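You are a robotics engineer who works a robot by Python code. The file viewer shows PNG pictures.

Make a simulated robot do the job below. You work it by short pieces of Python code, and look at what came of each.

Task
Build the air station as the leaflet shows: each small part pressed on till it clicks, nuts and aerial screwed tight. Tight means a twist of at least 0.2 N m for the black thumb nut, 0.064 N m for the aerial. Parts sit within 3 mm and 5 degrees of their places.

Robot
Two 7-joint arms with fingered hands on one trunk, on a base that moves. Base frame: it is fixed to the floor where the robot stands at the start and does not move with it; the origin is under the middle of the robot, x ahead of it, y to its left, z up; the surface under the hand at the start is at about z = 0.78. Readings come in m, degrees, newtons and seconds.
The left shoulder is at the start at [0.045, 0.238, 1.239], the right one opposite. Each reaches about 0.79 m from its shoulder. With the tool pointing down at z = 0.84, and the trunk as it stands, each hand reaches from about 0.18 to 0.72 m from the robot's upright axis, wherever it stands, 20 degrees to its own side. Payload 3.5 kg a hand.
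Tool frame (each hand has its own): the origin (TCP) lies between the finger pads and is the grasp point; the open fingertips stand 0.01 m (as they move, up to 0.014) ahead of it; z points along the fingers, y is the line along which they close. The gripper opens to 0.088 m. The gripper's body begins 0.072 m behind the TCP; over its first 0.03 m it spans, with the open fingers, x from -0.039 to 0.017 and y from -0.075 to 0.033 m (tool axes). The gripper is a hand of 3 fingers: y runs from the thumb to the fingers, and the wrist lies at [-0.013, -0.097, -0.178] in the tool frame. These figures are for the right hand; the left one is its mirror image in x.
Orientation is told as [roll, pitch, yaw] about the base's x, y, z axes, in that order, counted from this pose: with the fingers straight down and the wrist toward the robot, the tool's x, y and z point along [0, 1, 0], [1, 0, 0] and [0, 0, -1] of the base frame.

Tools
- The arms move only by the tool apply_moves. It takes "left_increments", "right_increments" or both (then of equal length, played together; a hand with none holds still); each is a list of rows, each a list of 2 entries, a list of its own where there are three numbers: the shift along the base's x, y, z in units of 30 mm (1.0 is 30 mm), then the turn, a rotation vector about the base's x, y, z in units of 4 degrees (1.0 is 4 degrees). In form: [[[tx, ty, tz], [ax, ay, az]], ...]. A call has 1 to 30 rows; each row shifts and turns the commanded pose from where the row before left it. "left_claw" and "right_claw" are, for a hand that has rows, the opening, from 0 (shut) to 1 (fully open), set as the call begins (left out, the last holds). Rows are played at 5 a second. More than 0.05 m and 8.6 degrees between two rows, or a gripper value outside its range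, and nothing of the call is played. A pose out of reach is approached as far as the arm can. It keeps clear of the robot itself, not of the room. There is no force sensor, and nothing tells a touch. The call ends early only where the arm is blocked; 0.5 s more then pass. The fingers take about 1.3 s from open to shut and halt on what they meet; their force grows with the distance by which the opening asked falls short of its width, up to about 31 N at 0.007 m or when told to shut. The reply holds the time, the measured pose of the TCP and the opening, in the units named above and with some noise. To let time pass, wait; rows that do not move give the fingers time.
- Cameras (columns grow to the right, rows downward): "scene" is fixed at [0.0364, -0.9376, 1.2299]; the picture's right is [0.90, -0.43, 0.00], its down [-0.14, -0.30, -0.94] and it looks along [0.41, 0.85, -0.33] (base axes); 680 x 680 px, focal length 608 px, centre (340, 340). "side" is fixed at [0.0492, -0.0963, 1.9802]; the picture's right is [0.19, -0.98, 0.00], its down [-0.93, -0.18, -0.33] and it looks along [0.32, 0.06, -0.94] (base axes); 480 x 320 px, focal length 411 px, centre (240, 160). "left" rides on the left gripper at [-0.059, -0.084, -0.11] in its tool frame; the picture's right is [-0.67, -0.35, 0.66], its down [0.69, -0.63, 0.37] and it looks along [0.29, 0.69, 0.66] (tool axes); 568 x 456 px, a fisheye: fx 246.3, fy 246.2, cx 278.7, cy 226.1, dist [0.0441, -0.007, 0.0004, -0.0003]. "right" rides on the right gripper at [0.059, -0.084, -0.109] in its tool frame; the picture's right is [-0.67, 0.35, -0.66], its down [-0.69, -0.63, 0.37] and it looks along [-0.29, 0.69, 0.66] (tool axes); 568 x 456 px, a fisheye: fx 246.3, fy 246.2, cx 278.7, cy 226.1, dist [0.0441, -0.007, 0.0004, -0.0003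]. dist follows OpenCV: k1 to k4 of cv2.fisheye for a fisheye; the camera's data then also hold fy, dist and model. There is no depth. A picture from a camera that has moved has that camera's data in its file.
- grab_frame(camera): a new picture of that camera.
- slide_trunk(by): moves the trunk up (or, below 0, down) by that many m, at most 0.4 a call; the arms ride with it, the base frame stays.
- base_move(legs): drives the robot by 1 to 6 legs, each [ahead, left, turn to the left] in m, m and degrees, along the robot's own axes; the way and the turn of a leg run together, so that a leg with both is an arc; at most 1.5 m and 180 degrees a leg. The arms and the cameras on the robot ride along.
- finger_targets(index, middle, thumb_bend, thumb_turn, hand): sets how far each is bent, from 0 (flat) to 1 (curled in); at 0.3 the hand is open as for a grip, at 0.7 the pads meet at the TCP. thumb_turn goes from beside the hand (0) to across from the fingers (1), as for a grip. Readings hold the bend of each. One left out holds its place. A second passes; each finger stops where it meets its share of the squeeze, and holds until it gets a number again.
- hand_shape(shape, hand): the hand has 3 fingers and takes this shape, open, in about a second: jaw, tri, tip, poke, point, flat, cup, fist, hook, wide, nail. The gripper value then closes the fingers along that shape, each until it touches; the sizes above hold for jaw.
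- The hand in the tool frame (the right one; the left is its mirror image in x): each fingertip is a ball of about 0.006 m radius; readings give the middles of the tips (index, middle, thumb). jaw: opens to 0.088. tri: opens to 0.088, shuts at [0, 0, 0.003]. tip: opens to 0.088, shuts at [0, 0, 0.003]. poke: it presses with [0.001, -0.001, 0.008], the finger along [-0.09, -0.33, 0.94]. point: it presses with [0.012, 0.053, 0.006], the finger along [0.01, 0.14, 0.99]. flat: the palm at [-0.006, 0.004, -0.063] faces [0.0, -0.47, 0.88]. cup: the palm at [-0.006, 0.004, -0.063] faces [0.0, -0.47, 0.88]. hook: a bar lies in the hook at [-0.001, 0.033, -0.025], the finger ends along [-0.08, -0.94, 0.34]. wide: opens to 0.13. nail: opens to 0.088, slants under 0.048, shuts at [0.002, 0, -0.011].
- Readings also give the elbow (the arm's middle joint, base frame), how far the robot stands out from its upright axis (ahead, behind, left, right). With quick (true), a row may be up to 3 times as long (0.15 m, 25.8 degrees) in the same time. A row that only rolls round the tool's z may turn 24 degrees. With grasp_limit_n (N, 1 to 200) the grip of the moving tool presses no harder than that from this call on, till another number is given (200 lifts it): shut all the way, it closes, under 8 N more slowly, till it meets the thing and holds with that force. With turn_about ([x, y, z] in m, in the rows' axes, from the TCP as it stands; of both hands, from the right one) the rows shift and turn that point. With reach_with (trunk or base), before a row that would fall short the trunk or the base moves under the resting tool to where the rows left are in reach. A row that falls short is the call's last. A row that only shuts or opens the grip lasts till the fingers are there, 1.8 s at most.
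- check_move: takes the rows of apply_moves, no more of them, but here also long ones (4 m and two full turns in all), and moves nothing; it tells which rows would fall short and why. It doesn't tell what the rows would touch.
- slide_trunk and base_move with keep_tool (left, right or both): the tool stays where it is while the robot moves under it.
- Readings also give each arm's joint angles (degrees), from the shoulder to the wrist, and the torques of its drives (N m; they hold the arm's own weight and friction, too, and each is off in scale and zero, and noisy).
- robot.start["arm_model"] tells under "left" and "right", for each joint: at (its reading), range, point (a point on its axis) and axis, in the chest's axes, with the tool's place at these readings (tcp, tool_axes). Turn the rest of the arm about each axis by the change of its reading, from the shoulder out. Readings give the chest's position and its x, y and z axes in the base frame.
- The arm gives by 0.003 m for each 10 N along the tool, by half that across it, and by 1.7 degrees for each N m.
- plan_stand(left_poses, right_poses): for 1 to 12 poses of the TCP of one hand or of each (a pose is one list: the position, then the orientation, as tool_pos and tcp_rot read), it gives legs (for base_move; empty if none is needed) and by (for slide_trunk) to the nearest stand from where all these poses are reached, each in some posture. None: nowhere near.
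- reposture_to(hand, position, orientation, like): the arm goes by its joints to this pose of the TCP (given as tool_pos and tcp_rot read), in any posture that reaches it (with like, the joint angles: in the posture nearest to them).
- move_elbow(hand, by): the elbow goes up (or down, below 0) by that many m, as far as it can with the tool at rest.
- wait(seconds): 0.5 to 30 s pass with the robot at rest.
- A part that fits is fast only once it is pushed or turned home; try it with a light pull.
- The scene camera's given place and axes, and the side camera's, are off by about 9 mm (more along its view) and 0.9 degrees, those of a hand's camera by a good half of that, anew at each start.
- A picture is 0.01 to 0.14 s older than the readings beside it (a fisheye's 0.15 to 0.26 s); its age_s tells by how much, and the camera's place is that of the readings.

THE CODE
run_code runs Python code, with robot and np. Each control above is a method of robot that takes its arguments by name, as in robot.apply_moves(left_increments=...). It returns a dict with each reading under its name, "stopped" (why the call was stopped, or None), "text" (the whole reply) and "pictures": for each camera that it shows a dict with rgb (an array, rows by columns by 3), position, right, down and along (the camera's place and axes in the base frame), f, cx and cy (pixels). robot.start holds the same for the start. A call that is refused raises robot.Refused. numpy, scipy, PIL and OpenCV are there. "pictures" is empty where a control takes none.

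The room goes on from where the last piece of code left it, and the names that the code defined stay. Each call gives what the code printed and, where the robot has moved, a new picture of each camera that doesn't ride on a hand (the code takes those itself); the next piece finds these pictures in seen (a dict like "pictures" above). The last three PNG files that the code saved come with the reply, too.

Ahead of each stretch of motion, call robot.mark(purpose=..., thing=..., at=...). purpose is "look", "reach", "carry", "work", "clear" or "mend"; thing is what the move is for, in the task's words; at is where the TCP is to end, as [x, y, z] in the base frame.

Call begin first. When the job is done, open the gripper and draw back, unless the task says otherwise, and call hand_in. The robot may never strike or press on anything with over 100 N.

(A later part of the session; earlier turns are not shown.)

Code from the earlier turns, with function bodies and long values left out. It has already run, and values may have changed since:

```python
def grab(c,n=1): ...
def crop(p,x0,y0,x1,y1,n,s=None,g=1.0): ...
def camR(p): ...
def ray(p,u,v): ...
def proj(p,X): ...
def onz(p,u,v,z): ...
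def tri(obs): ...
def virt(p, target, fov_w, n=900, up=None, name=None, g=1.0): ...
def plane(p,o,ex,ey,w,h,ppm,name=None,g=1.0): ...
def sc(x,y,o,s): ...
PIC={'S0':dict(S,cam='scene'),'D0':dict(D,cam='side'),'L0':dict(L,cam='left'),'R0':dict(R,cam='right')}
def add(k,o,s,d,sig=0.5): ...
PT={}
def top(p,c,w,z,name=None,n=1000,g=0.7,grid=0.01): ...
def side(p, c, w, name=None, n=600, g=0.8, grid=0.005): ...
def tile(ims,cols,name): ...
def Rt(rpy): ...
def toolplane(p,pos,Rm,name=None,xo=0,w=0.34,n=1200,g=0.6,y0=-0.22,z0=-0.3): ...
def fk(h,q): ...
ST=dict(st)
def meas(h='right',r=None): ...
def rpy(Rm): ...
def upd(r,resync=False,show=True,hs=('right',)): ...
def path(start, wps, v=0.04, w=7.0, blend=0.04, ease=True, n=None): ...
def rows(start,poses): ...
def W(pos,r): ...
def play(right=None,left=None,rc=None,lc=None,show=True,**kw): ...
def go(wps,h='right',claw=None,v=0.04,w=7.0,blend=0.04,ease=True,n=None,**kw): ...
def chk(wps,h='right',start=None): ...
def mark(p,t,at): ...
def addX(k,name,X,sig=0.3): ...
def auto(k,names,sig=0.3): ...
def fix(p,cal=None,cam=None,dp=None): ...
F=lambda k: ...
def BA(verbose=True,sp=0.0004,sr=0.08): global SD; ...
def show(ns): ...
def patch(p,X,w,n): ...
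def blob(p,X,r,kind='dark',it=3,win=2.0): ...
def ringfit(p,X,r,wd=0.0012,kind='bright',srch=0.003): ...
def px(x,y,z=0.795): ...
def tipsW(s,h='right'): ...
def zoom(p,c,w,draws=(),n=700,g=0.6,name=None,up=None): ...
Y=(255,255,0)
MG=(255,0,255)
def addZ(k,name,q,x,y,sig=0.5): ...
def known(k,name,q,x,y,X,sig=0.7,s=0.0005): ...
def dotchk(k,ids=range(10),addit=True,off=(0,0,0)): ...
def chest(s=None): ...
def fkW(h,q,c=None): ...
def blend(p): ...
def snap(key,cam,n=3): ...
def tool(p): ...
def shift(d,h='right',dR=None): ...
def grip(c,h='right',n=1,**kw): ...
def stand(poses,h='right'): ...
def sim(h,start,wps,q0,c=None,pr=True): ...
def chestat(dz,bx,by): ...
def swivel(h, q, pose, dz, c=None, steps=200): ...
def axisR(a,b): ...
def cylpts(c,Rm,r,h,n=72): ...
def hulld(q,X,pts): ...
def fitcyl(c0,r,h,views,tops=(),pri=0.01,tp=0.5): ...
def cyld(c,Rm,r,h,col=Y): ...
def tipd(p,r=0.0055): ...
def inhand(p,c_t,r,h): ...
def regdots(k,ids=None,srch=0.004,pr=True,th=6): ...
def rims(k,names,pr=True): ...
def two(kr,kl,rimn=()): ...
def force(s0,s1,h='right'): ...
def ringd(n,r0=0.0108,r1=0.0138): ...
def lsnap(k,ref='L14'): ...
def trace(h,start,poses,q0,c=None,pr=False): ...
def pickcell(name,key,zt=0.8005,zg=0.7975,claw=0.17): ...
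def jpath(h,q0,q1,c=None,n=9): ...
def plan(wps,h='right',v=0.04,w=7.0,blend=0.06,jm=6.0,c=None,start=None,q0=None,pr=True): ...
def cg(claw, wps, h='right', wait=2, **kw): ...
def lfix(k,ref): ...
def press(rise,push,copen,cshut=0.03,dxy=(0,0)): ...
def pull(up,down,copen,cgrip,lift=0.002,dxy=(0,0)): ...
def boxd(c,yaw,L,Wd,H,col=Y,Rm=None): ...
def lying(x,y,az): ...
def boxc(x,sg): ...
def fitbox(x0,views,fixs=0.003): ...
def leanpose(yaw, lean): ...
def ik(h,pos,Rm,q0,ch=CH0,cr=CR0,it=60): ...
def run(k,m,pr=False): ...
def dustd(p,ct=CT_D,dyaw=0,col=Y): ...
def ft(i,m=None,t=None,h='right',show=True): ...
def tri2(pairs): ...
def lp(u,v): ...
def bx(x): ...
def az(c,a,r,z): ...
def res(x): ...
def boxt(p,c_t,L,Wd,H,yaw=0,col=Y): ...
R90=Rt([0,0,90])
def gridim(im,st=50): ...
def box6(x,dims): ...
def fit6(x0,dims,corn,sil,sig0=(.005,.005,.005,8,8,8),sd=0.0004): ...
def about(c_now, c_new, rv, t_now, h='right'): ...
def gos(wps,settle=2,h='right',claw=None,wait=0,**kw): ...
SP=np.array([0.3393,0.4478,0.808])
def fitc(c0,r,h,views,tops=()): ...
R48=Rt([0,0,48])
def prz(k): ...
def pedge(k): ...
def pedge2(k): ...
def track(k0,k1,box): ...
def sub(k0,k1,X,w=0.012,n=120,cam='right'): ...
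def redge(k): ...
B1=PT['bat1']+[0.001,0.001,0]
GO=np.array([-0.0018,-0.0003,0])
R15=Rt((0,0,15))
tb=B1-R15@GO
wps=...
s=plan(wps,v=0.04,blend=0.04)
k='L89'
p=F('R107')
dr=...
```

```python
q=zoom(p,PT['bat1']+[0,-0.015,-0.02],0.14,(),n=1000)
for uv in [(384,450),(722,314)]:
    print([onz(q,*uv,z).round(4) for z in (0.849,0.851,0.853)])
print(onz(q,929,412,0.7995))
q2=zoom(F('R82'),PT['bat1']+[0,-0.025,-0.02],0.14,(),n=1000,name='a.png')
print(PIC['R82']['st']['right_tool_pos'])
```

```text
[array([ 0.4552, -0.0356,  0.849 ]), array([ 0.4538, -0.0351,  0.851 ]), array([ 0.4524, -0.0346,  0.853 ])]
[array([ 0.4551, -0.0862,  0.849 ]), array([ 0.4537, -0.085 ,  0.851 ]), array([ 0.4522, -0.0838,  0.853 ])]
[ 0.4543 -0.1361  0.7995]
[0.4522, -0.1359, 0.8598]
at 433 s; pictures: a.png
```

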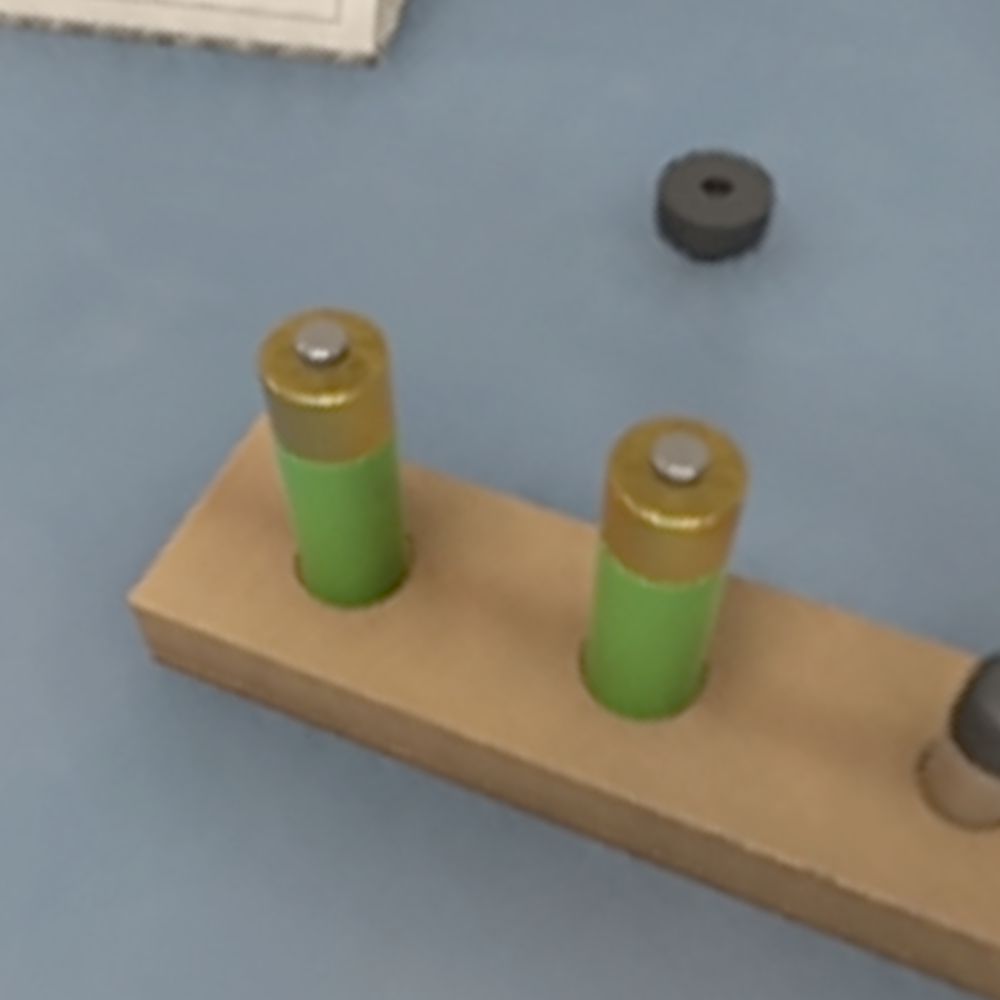

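```python
X1,e=tri([(q,384,450),(q2,321,339)]); print(X1.round(4),e)
X2,e=tri([(q,722,314),(q2,679,453)]); print(X2.round(4),e)
for X in (X1,X2):
    pass
dr=cyld(np.array([X1[0],X1[1],0.7995]),np.eye(3),0.009,X1[2]-0.002-0.7995)+cyld(np.array([X2[0],X2[1],0.7995]),np.eye(3),0.009,X2[2]-0.002-0.7995)
tile([zoom(p,PT['bat1']+[0,-0.025,-0.02],0.11,dr,n=750)['im'],zoom(F('R82'),PT['bat1']+[0,-0.025,-0.02],0.11,dr,n=750)['im']],2,'a.png')
```

```text
[ 0.4537 -0.0351  0.8512] [array([-0.024, -0.086]), array([-0.0346,  0.0769])]
[ 0.4535 -0.0848  0.8515] [array([-0.1632, -0.681 ]), array([-0.3277,  0.6929])]
at 433 s; pictures: a.png
```

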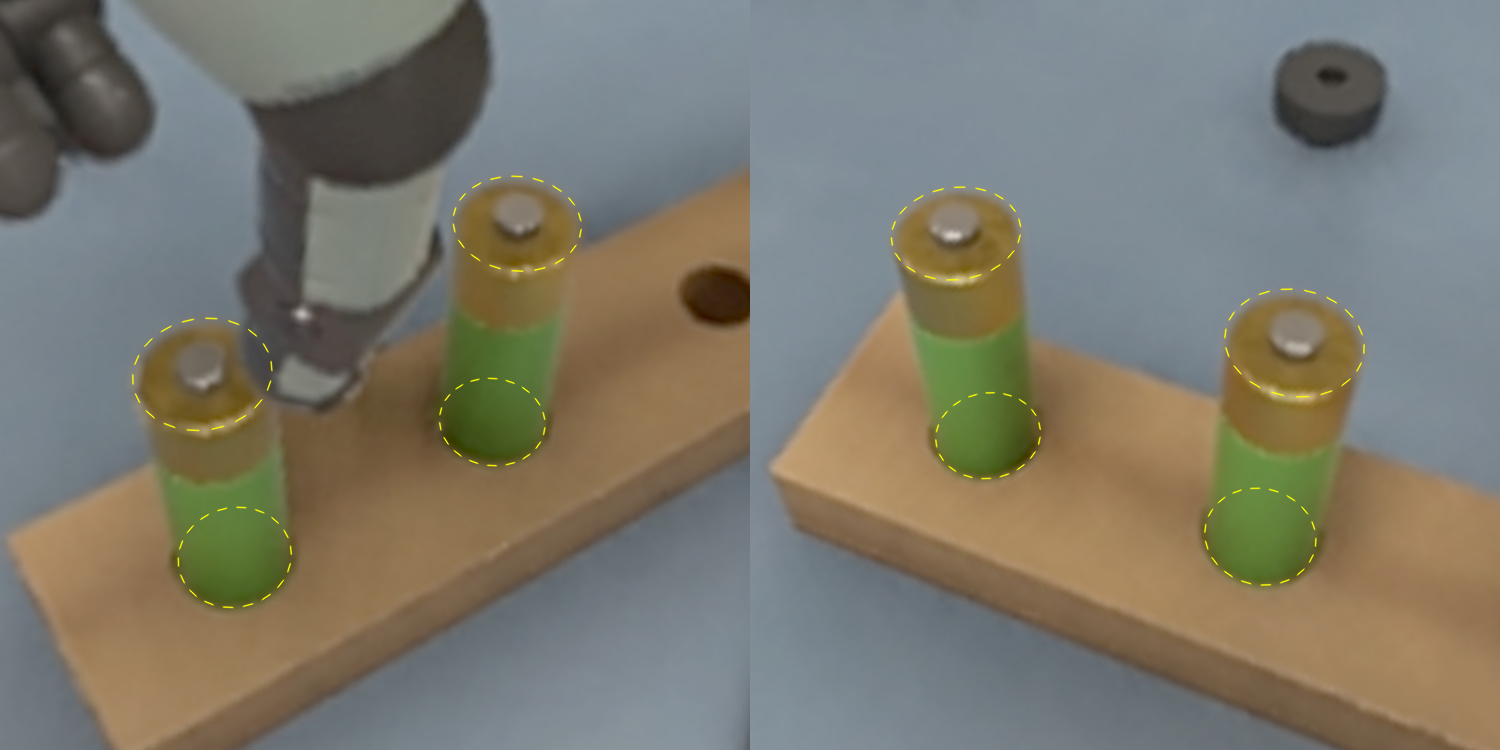

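```python
PT['bat1']=X1; PT['bat2']=X2
tb=X1-R15@GO; print(tb, tool(p)[0])
gos([W((tb[0]+0.0003,tb[1]-0.0003,0.840),R15)],settle=2,v=0.012)
snap('R108','right'); p=F('R108'); t,Rm=tool(p); print('bat in tool',(Rm.T@(np.array([X1[0],X1[1],t[2]])-t)).round(4))
zoom(p,X1+[0,0,-0.015],0.08,cyld(np.array([X1[0],X1[1],0.7995]),np.eye(3),0.009,0.0497)+tipd(p),n=800,name='a.png');
```

```text
[ 0.4535 -0.0333  0.8512] [ 0.4524 -0.0324  0.8797]
t434.5 right [ 0.4546 -0.0326  0.8383] [-0.1  0.2 15. ] err mm [ 0.8  1.  -1.7] w 0.0279 q [74, 70, -87, 121, 53, -61, 92] el [0.25, -0.31, 1.13]
bat in tool [-0.0018 -0.0006  0.    ]
at 435 s; pictures: scene, side, a.png
```

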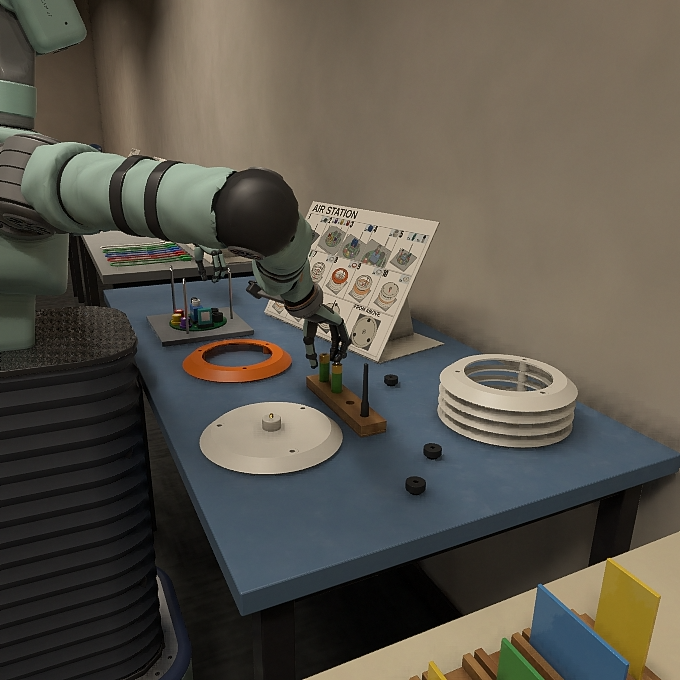

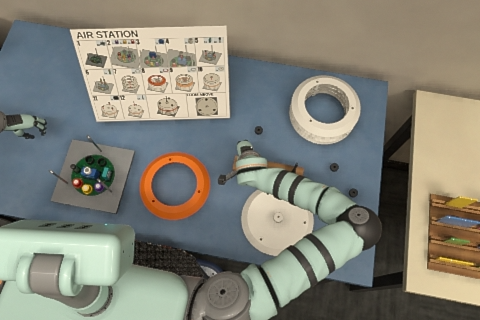

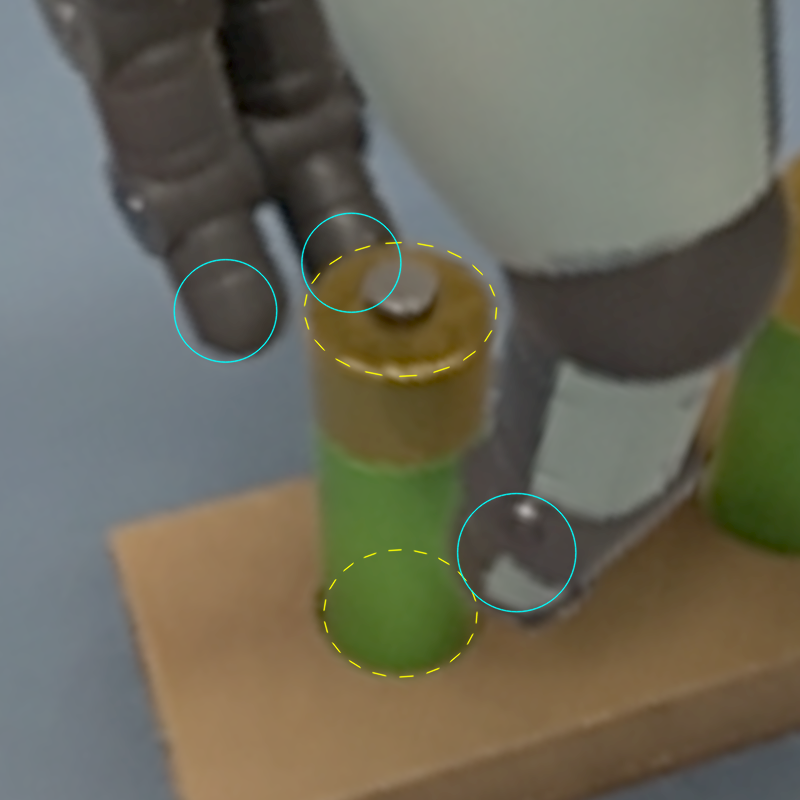

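```python
grip(0.0,grasp_limit_n=4); print(ST['right_fingertips'])
snap('R109','right'); p=F('R109')
zoom(p,X1+[0,0,-0.015],0.08,cyld(np.array([X1[0],X1[1],0.7995]),np.eye(3),0.009,0.0497)+tipd(p),n=800,name='a.png');
```

```text
t435.8 right [ 0.4547 -0.0327  0.8382] [-0.1  0.2 15. ] err mm [ 0.9  0.9 -1.8] w 0.0111 q [74, 70, -87, 121, 53, -61, 92] el [0.25, -0.31, 1.13]
[[0.0048, 0.014, 0.0033], [-0.0096, 0.0119, 0.0045], [-0.0003, -0.0124, 0.0026]]
at 436 s; pictures: scene, side, a.png
```

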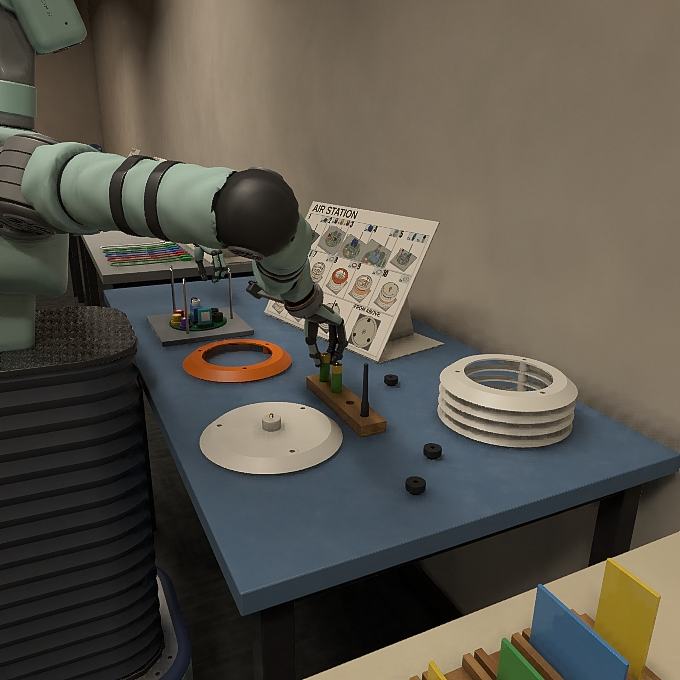

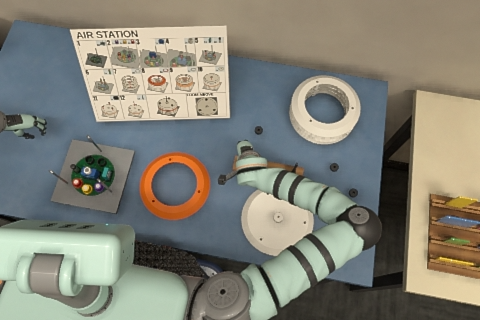

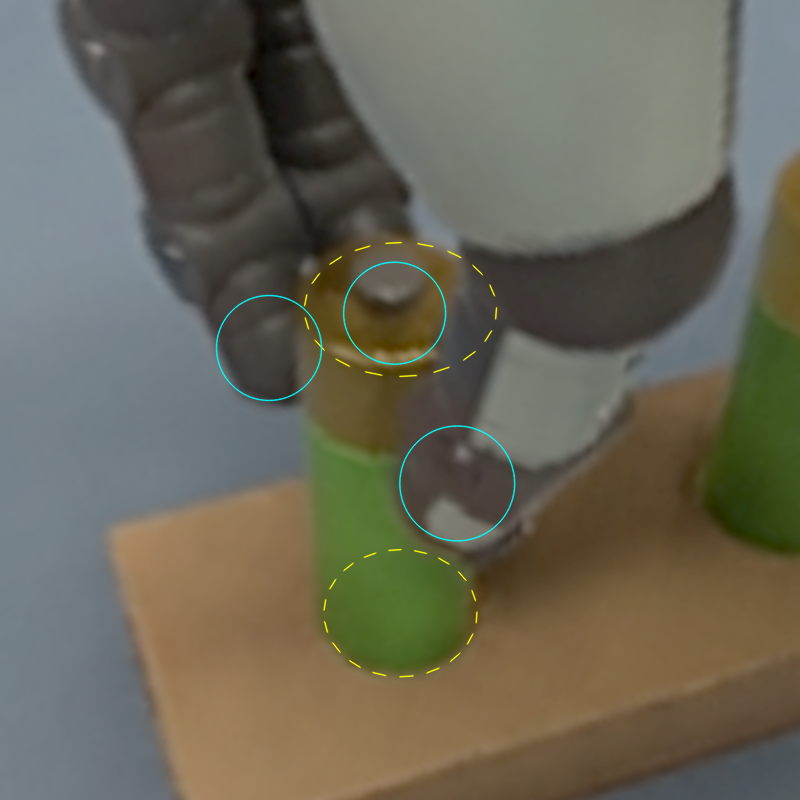

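```python
SB2=np.array([0.3758,0.3809,0.816]); SB1=np.array([0.3752,0.4193,0.816])
mark('carry','battery',(0.374,0.381,0.853))
go([shift([0.0008,0.0008,0.03])],v=0.008,ease=True)
snap('R110','right'); p=F('R110'); t,Rm=tool(p); print(ST['right_fingertips'])
c=t+Rm@np.array([-0.0012,0.0003,0.054])
zoom(p,t+[0,0,-0.025],0.09,cyld(c,np.eye(3),0.009,0.065),n=800,name='a.png');
```

```text
t437.3 right [ 0.4538 -0.0312  0.868 ] [-0.1  0.2 15. ] err mm [-0.8  1.6 -2. ] w 0.0105 q [79, 72, -87, 124, 58, -62, 91] el [0.24, -0.31, 1.15]
[[0.0059, 0.0118, 0.003], [-0.0086, 0.0117, 0.0041], [-0.0009, -0.0122, 0.0033]]
at 437 s; pictures: scene, side, a.png
```

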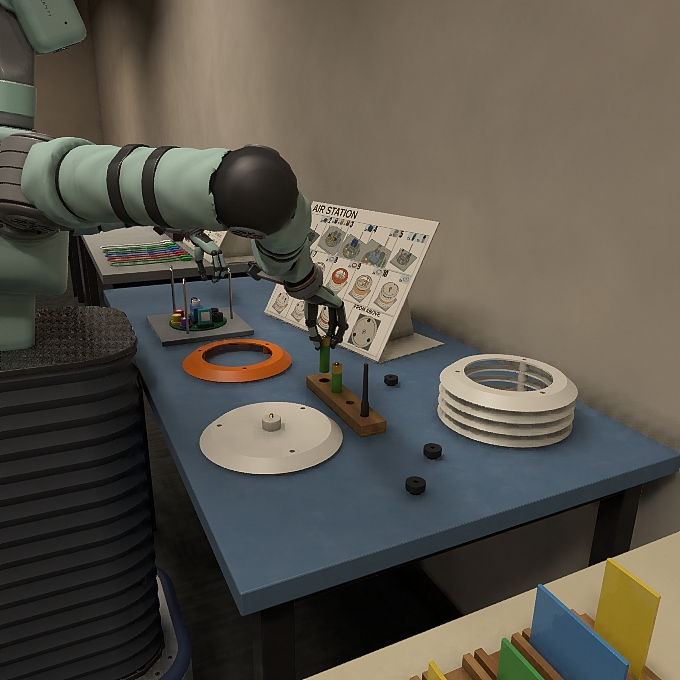

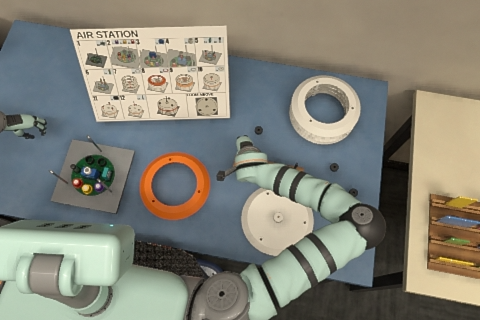

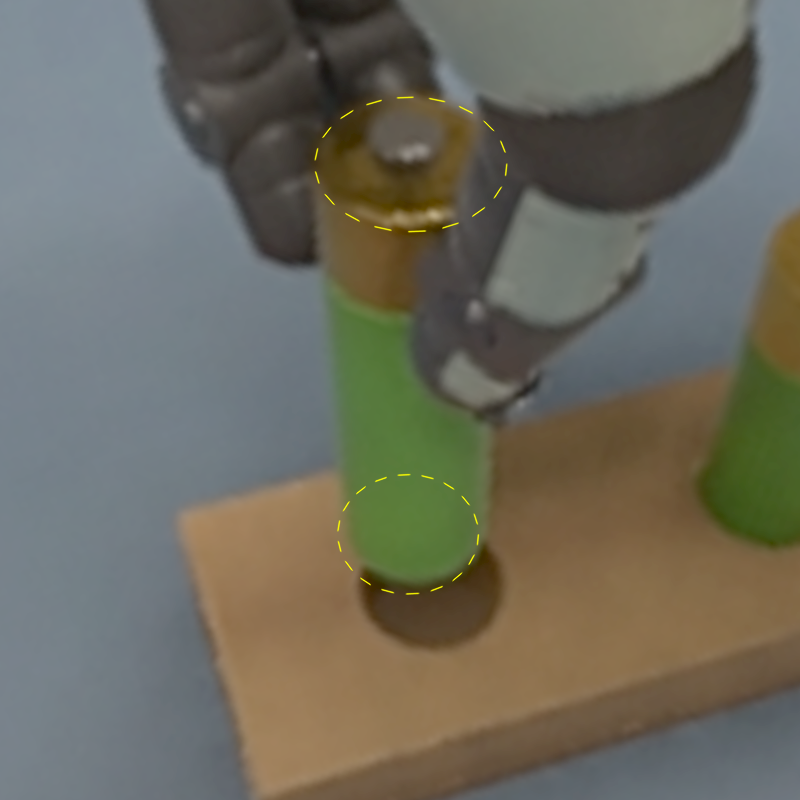

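```python
wps=[W((0.452,-0.025,0.925),(0,0,18)),W((0.40,0.24,0.945),(0,0,70)),W((0.3745,0.372,0.94),R90),W((0.374,0.381,0.886),R90)]
s=plan(wps,v=0.035,blend=0.035)
play(right=s+[s[-1]]*2)
snap('R111','right'); snap('L90','left')
pr_,pl_=two('R111','L90')
t,Rm=tool(pr_); c=t+Rm@np.array([-0.0018,-0.0003,0.054]); print(c)
dr=cyld(c,np.eye(3),0.009,0.065)+[('circ',SB2,0.0115,MG),('circ',SB1,0.0115,MG)]
tile([zoom(pr_,SB2+[0,0,0.03],0.10,dr,n=780)['im'],zoom(pl_,SB2+[0,0,0.03],0.10,dr,n=780)['im']],2,'a.png')
```

```text
rows 20 q2 max 75 q range [79, 8, -87, 75, 58, -63, 8] [99, 75, -79, 126, 105, -51, 91] end [94, 8, -81, 75, 101, -51, 8] ikerr 0.0001 elbow z min 1.11 end el [0.34 0.   1.11]
t442.0 right [0.3734 0.3826 0.8834] [ 0.1 -0.1 89.6] err mm [-0.6  1.6 -2.6] w 0.0097 q [95, 8, -82, 76, 101, -51, 10] el [0.34, 0.0, 1.11]
R111 2 dots [-0.15  0.2 ]
L90 2 dots [ 0.1  -0.85]
[0.3743 0.3817 0.8296]
at 442 s; pictures: scene, side, a.png
```

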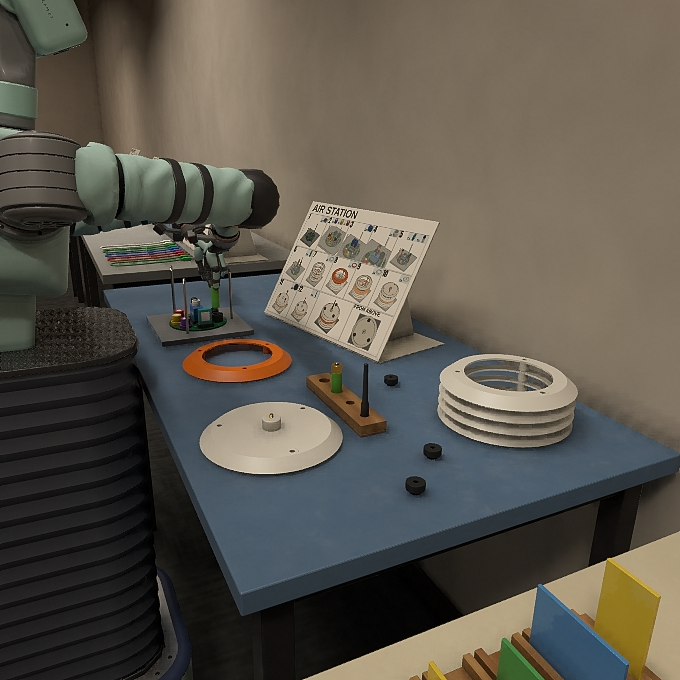

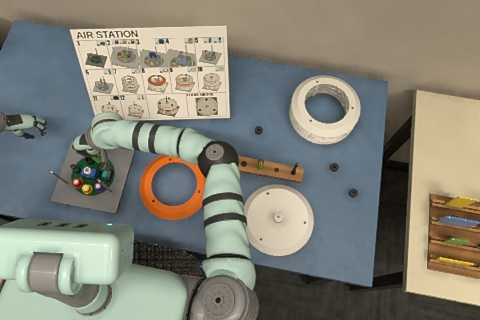

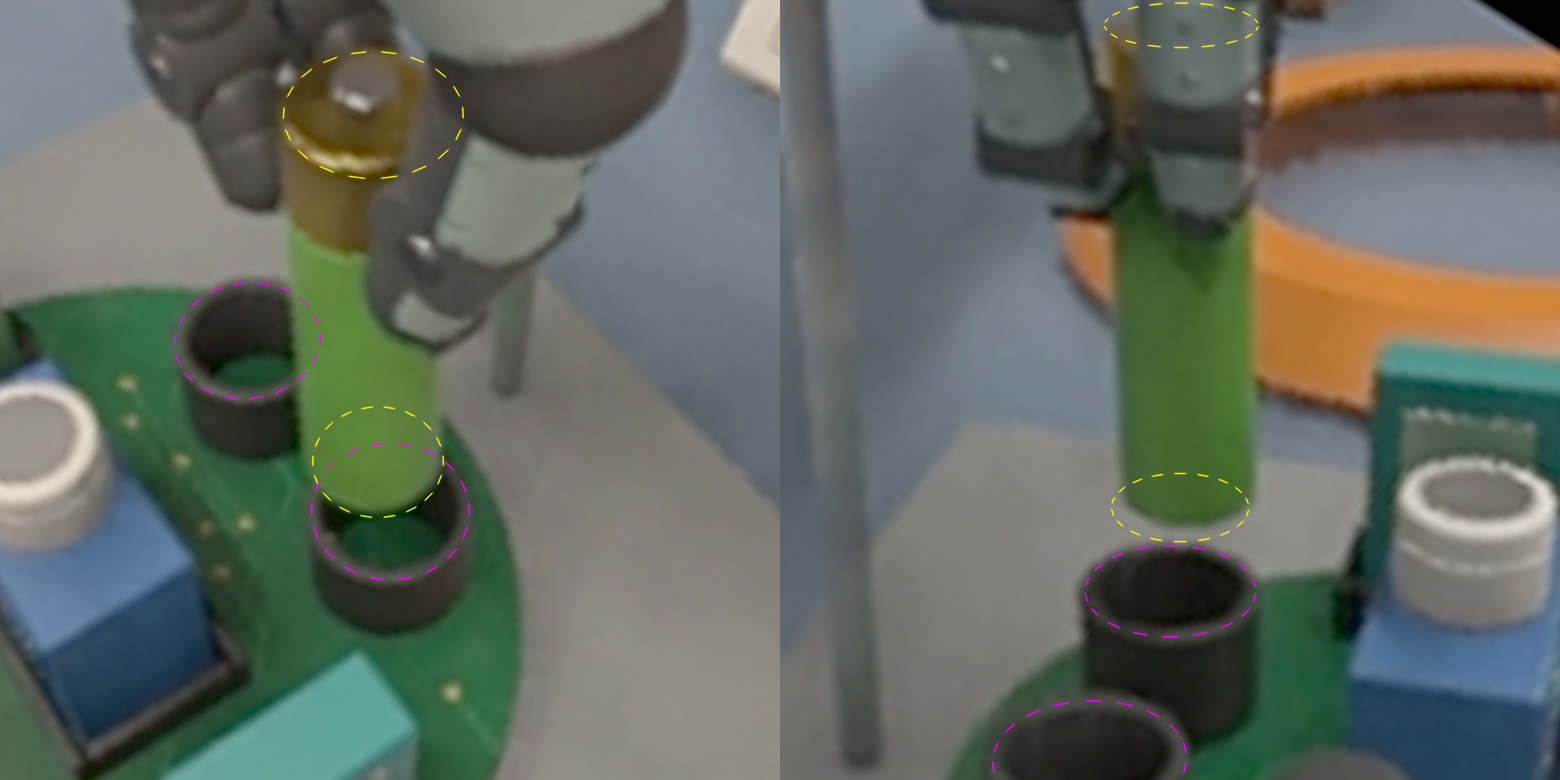

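```python
qr=zoom(pr_,SB2+[0,0,0.03],0.10,(),n=780); ql=zoom(pl_,SB2+[0,0,0.03],0.10,(),n=780)
cb,Rb=fitc(c,0.009,0.0645,[(qr,np.array([(281,150),(289,230),(301,400),(307,470),(438,370),(441,450),(375,516),(335,503),(420,497)],float),1.0),(ql,np.array([(334,240),(338,400),(340,480),(477,260),(477,400),(476,490),(408,526),(360,514),(455,512)],float),1.5)])
print('nub',onz(qr,362,78,cb[2]+0.0655),cb+Rb[:,2]*0.0655)
dr=cyld(cb,Rb,0.009,0.063)+[('circ',SB2,0.0118,MG),('circ',SB2,0.0097,MG)]
tile([zoom(pr_,SB2+[0,0,0.01],0.05,dr,n=780)['im'],zoom(pl_,SB2+[0,0,0.01],0.05,dr,n=780)['im']],2,'a.png')
```

```text
bottom [0.3731 0.3812 0.832 ] axis [0.016 0.017 1.   ] [-0.3 -1.8  0.   0.4 -5.5  1.8  2.2 -1.2  0.1 -1.5 -0.4  0.2 -0.8 -0.8 -1.4  1.  -0.4 -2.  -0.1 -0.   0.2 -0.   0. ]
nub [0.3744 0.3837 0.8975] [0.3741 0.3824 0.8975]
at 442 s; pictures: a.png
```

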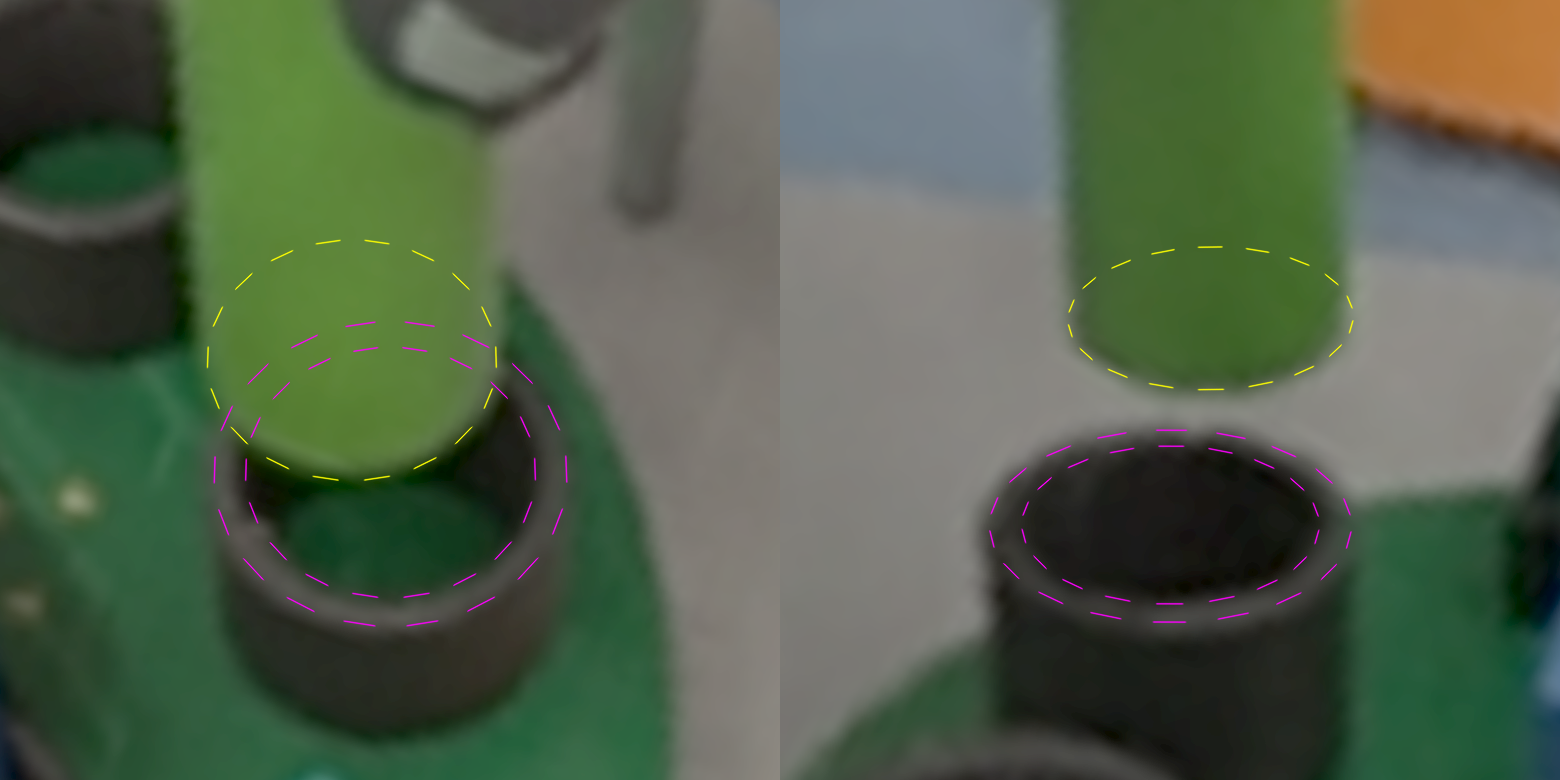

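```python
tgt=about(cb,(0.3759,0.3809,0.818),(1.3,-0.9,0),tool(pr_)[0])
gos([tgt],settle=2,v=0.005,ease=False)
t_old,R_old=tool(pr_); cb_t=R_old.T@(cb-t_old); Rb_t=R_old.T@Rb
pr_,pl_=two('R112','L91'); t,Rm=tool(pr_); cb=t+Rm@cb_t; Rb=Rm@Rb_t; print(cb,Rb[:,2])
dr=cyld(cb,Rb,0.009,0.063)+[('circ',SB2,0.0118,MG),('circ',SB2,0.0097,MG)]
tile([zoom(pr_,SB2+[0,0,0.005],0.05,dr,n=780)['im'],zoom(pl_,SB2+[0,0,0.005],0.05,dr,n=780)['im']],2,'a.png')
```

```text
t443.3 right [0.3747 0.3803 0.8693] [-0.7 -1.2 89.6] err mm [-1.3  0.8 -2.7] w 0.0097 q [93, 8, -82, 77, 97, -48, 10] el [0.34, -0.0, 1.1]
R112 2 dots [-0.4   0.75]
L91 3 dots [ 0.1333 -0.8333]
[0.376  0.3808 0.8181] [ 0.0007 -0.0017  1.    ]
at 443 s; pictures: scene, side, a.png
```

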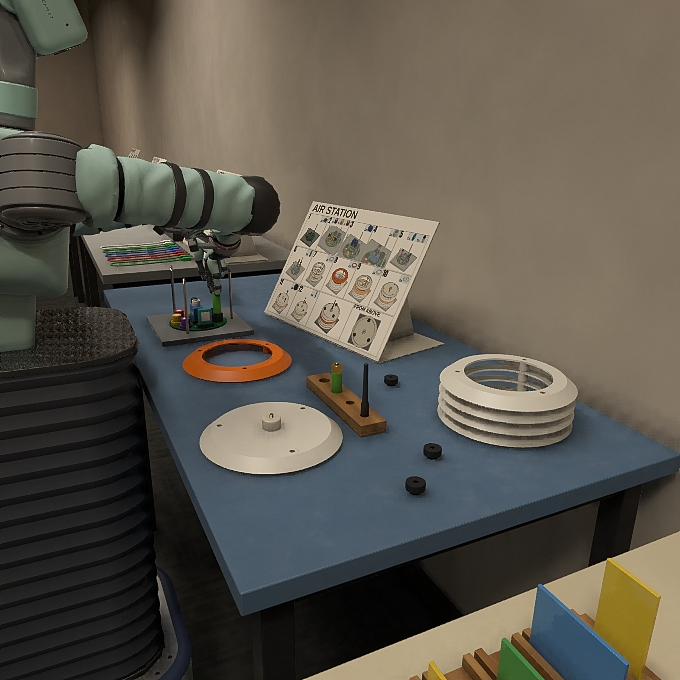

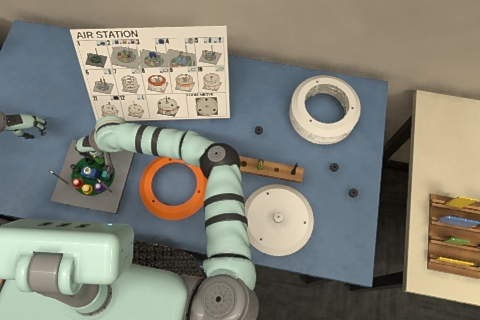

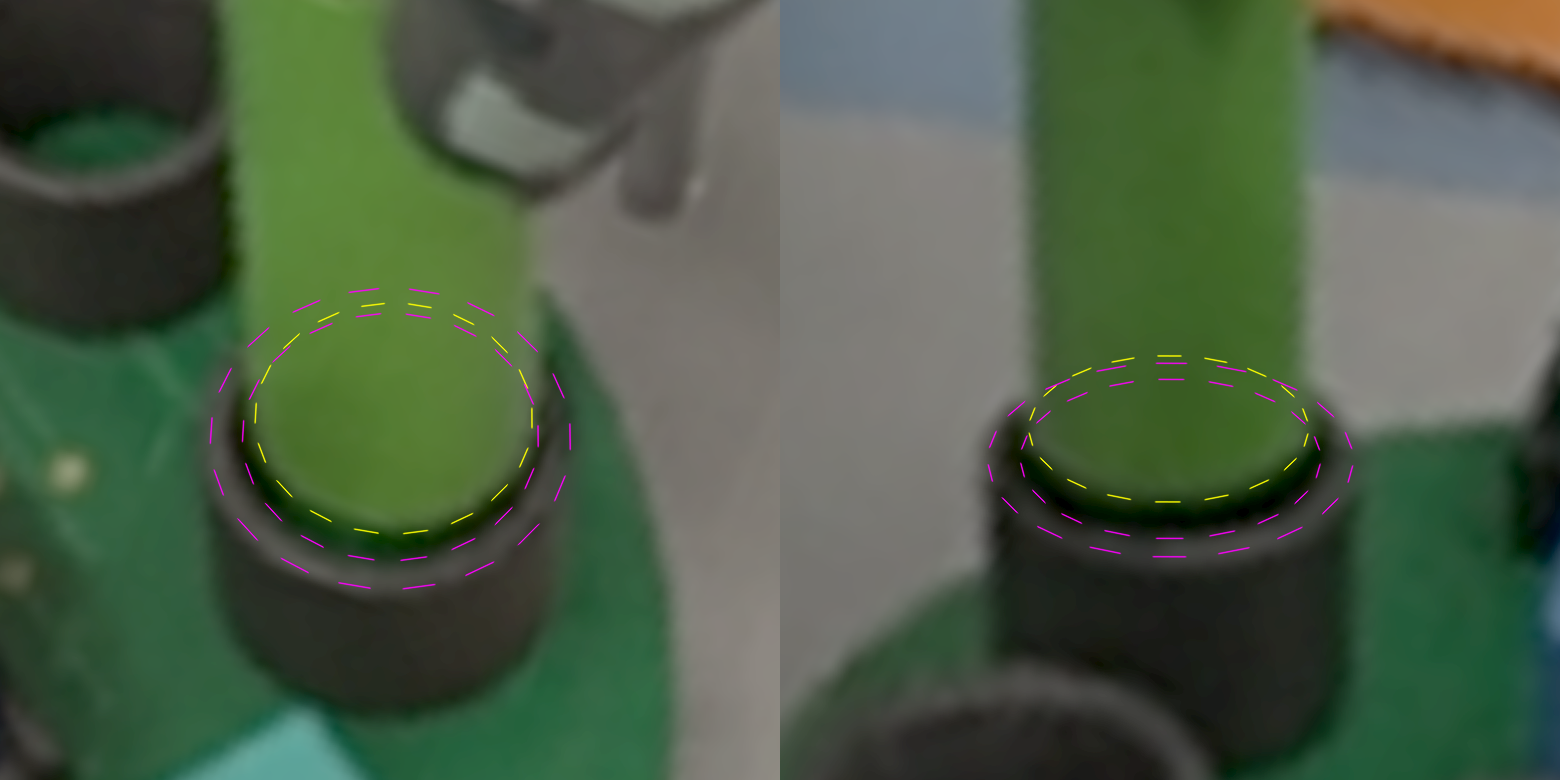

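```python
s0=dict(ST)
gos([shift([-0.0001,0.0003,-0.008])],settle=1,v=0.003,ease=False); print(force(s0,ST).round(1))
snap('R113','right'); snap('L92','left'); lfix('L92','L91'); pr_=F('R113'); pl_=F('L92'); t,Rm=tool(pr_); cb=t+Rm@cb_t; Rb=Rm@Rb_t; print(cb,Rb[:,2])
dr=cyld(cb,Rb,0.009,0.063)
tile([zoom(pr_,SB2+[0,0,0.02],0.09,dr,n=780)['im'],zoom(pl_,SB2+[0,0,0.02],0.09,dr,n=780)['im']],2,'a.png')
```

```text
t444.3 right [0.3758 0.3804 0.8619] [-0.7 -1.3 89.6] err mm [-0.1  0.6 -2.1] w 0.0097 q [92, 8, -83, 76, 97, -48, 9] el [0.34, -0.0, 1.1]
[0.7 0.6 0.9]
[0.3771 0.3811 0.8113] [-0.0002 -0.002   1.    ]
at 444 s; pictures: scene, side, a.png
```

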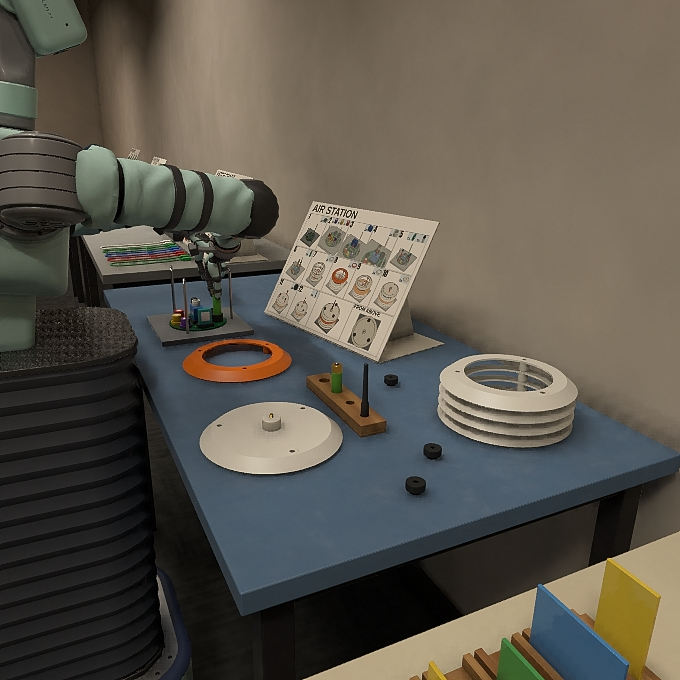

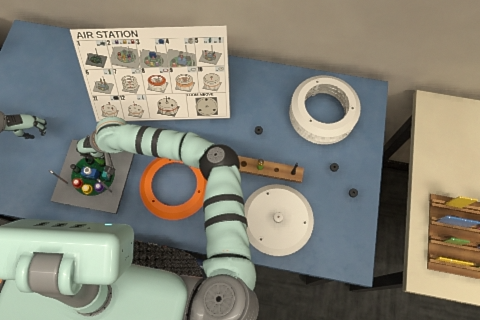

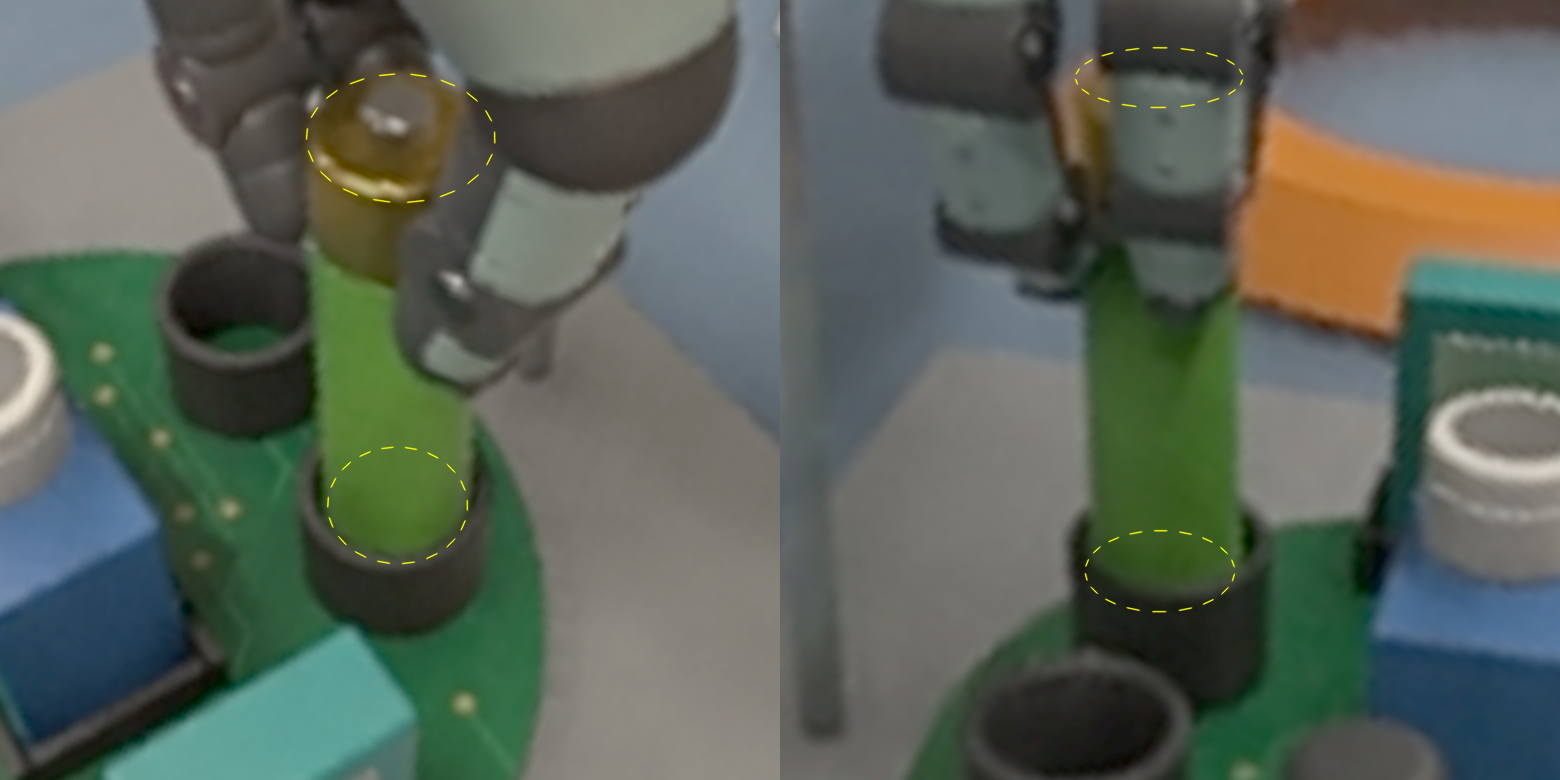

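```python
gos([shift([-0.0009,0.0001,-0.0115])],settle=1,v=0.004,ease=False); print(force(s0,ST).round(1))
snap('R114','right'); snap('L93','left'); lfix('L93','L91'); pr_=F('R114'); pl_=F('L93'); t,Rm=tool(pr_); cb=t+Rm@cb_t; Rb=Rm@Rb_t; print(cb,Rb[:,2])
dr=cyld(cb,Rb,0.009,0.063)
tile([zoom(pr_,SB2+[0,0,0.02],0.09,dr,n=780)['im'],zoom(pl_,SB2+[0,0,0.02],0.09,dr,n=780)['im']],2,'a.png')
```

```text
t445.4 right [0.3747 0.3791 0.8533] [-0.8 -1.2 89.6] err mm [-0.3 -0.8  0.8] w 0.0119 q [91, 7, -83, 75, 96, -47, 8] el [0.33, -0.0, 1.09]
[ 0.9 -1.   6.6]
[0.3755 0.3801 0.802 ] [-0.0005 -0.0017  1.    ]
at 445 s; pictures: scene, side, a.png
```

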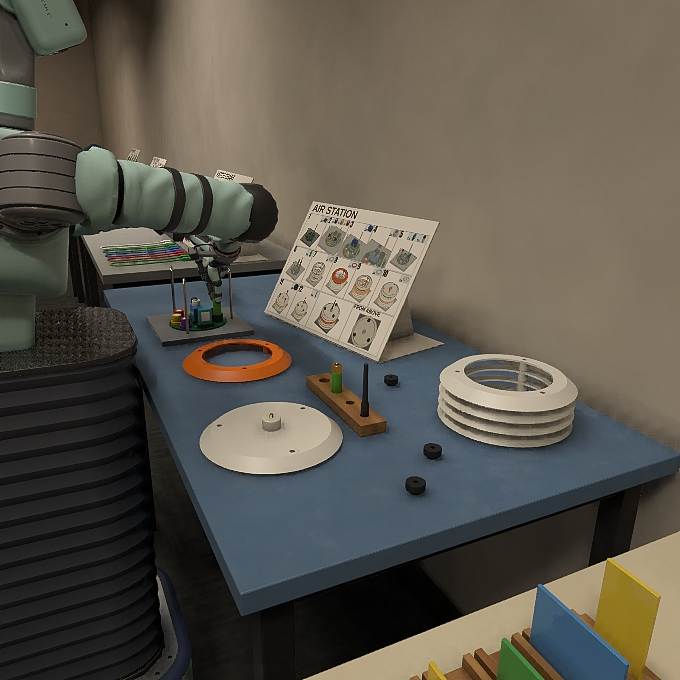

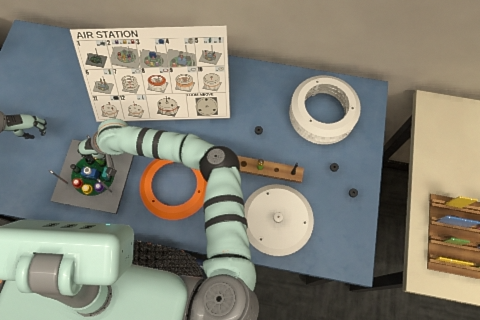

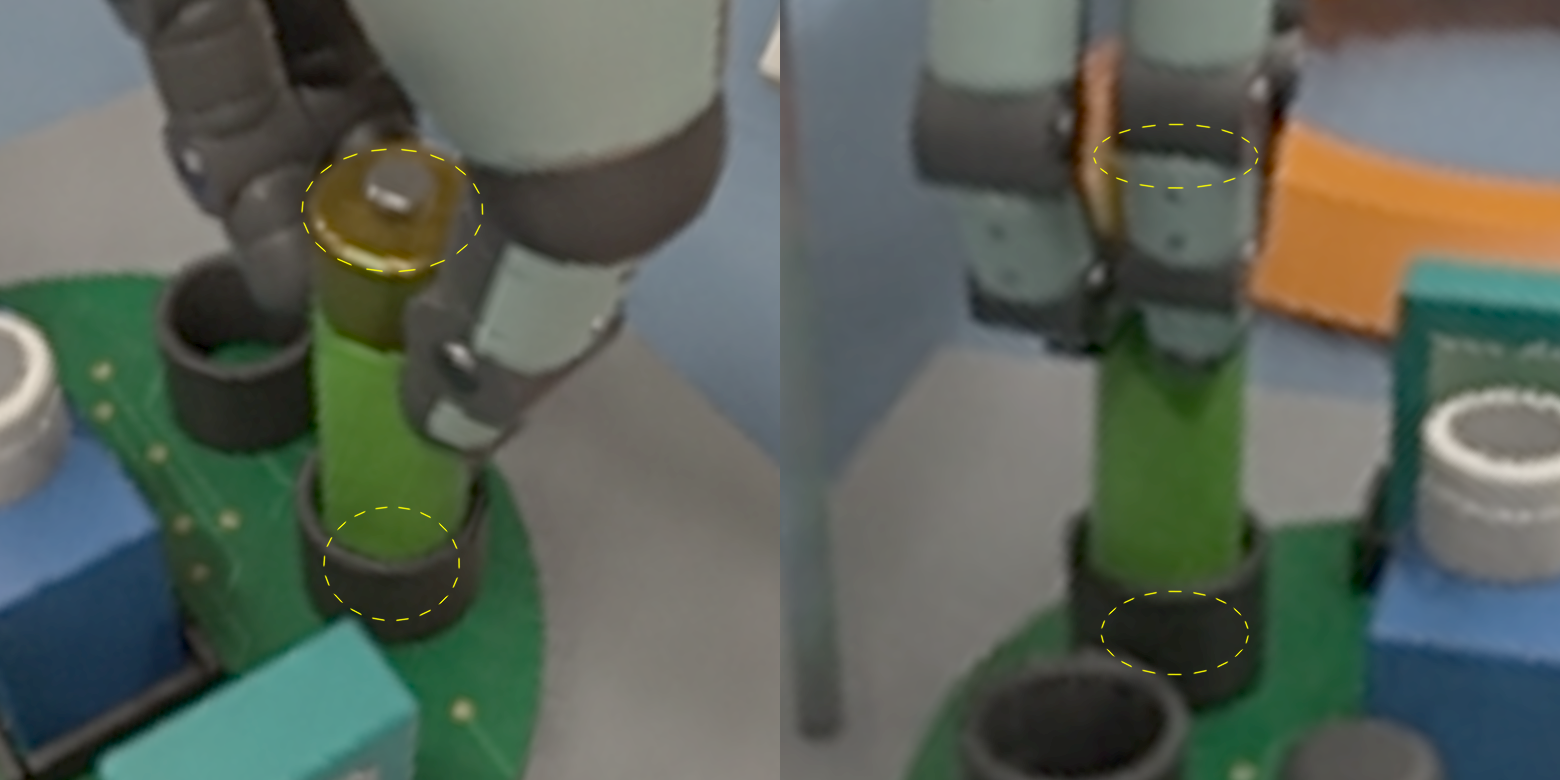

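```python
mark('work','battery',(0.374,0.380,0.872))
cg(0.28,[W((0.3745,0.3795,0.8835),R90)],wait=2,v=0.011,ease=False,grasp_limit_n=200)
s0=dict(ST); snap('R115','right'); snap('L94','left'); lfix('L94','L91'); pr_=F('R115'); pl_=F('L94')
def bz(k,S=SB2,ref='L91'): return zoom(lfix(k,ref),S+[0,0,0.025],0.08,(),n=640,g=0.55)['im']
tile([zoom(pr_,SB2+[0,0,0.03],0.09,(),n=640)['im'],bz('L94')],2,'a.png')
```

```text
t447.6 right [0.3728 0.3823 0.8821] [ 0.1  0.1 89.9] err mm [-1.7  2.8 -1.4] w 0.0211 q [94, 8, -81, 76, 100, -51, 10] el [0.34, 0.0, 1.11]
at 448 s; pictures: scene, side, a.png
```

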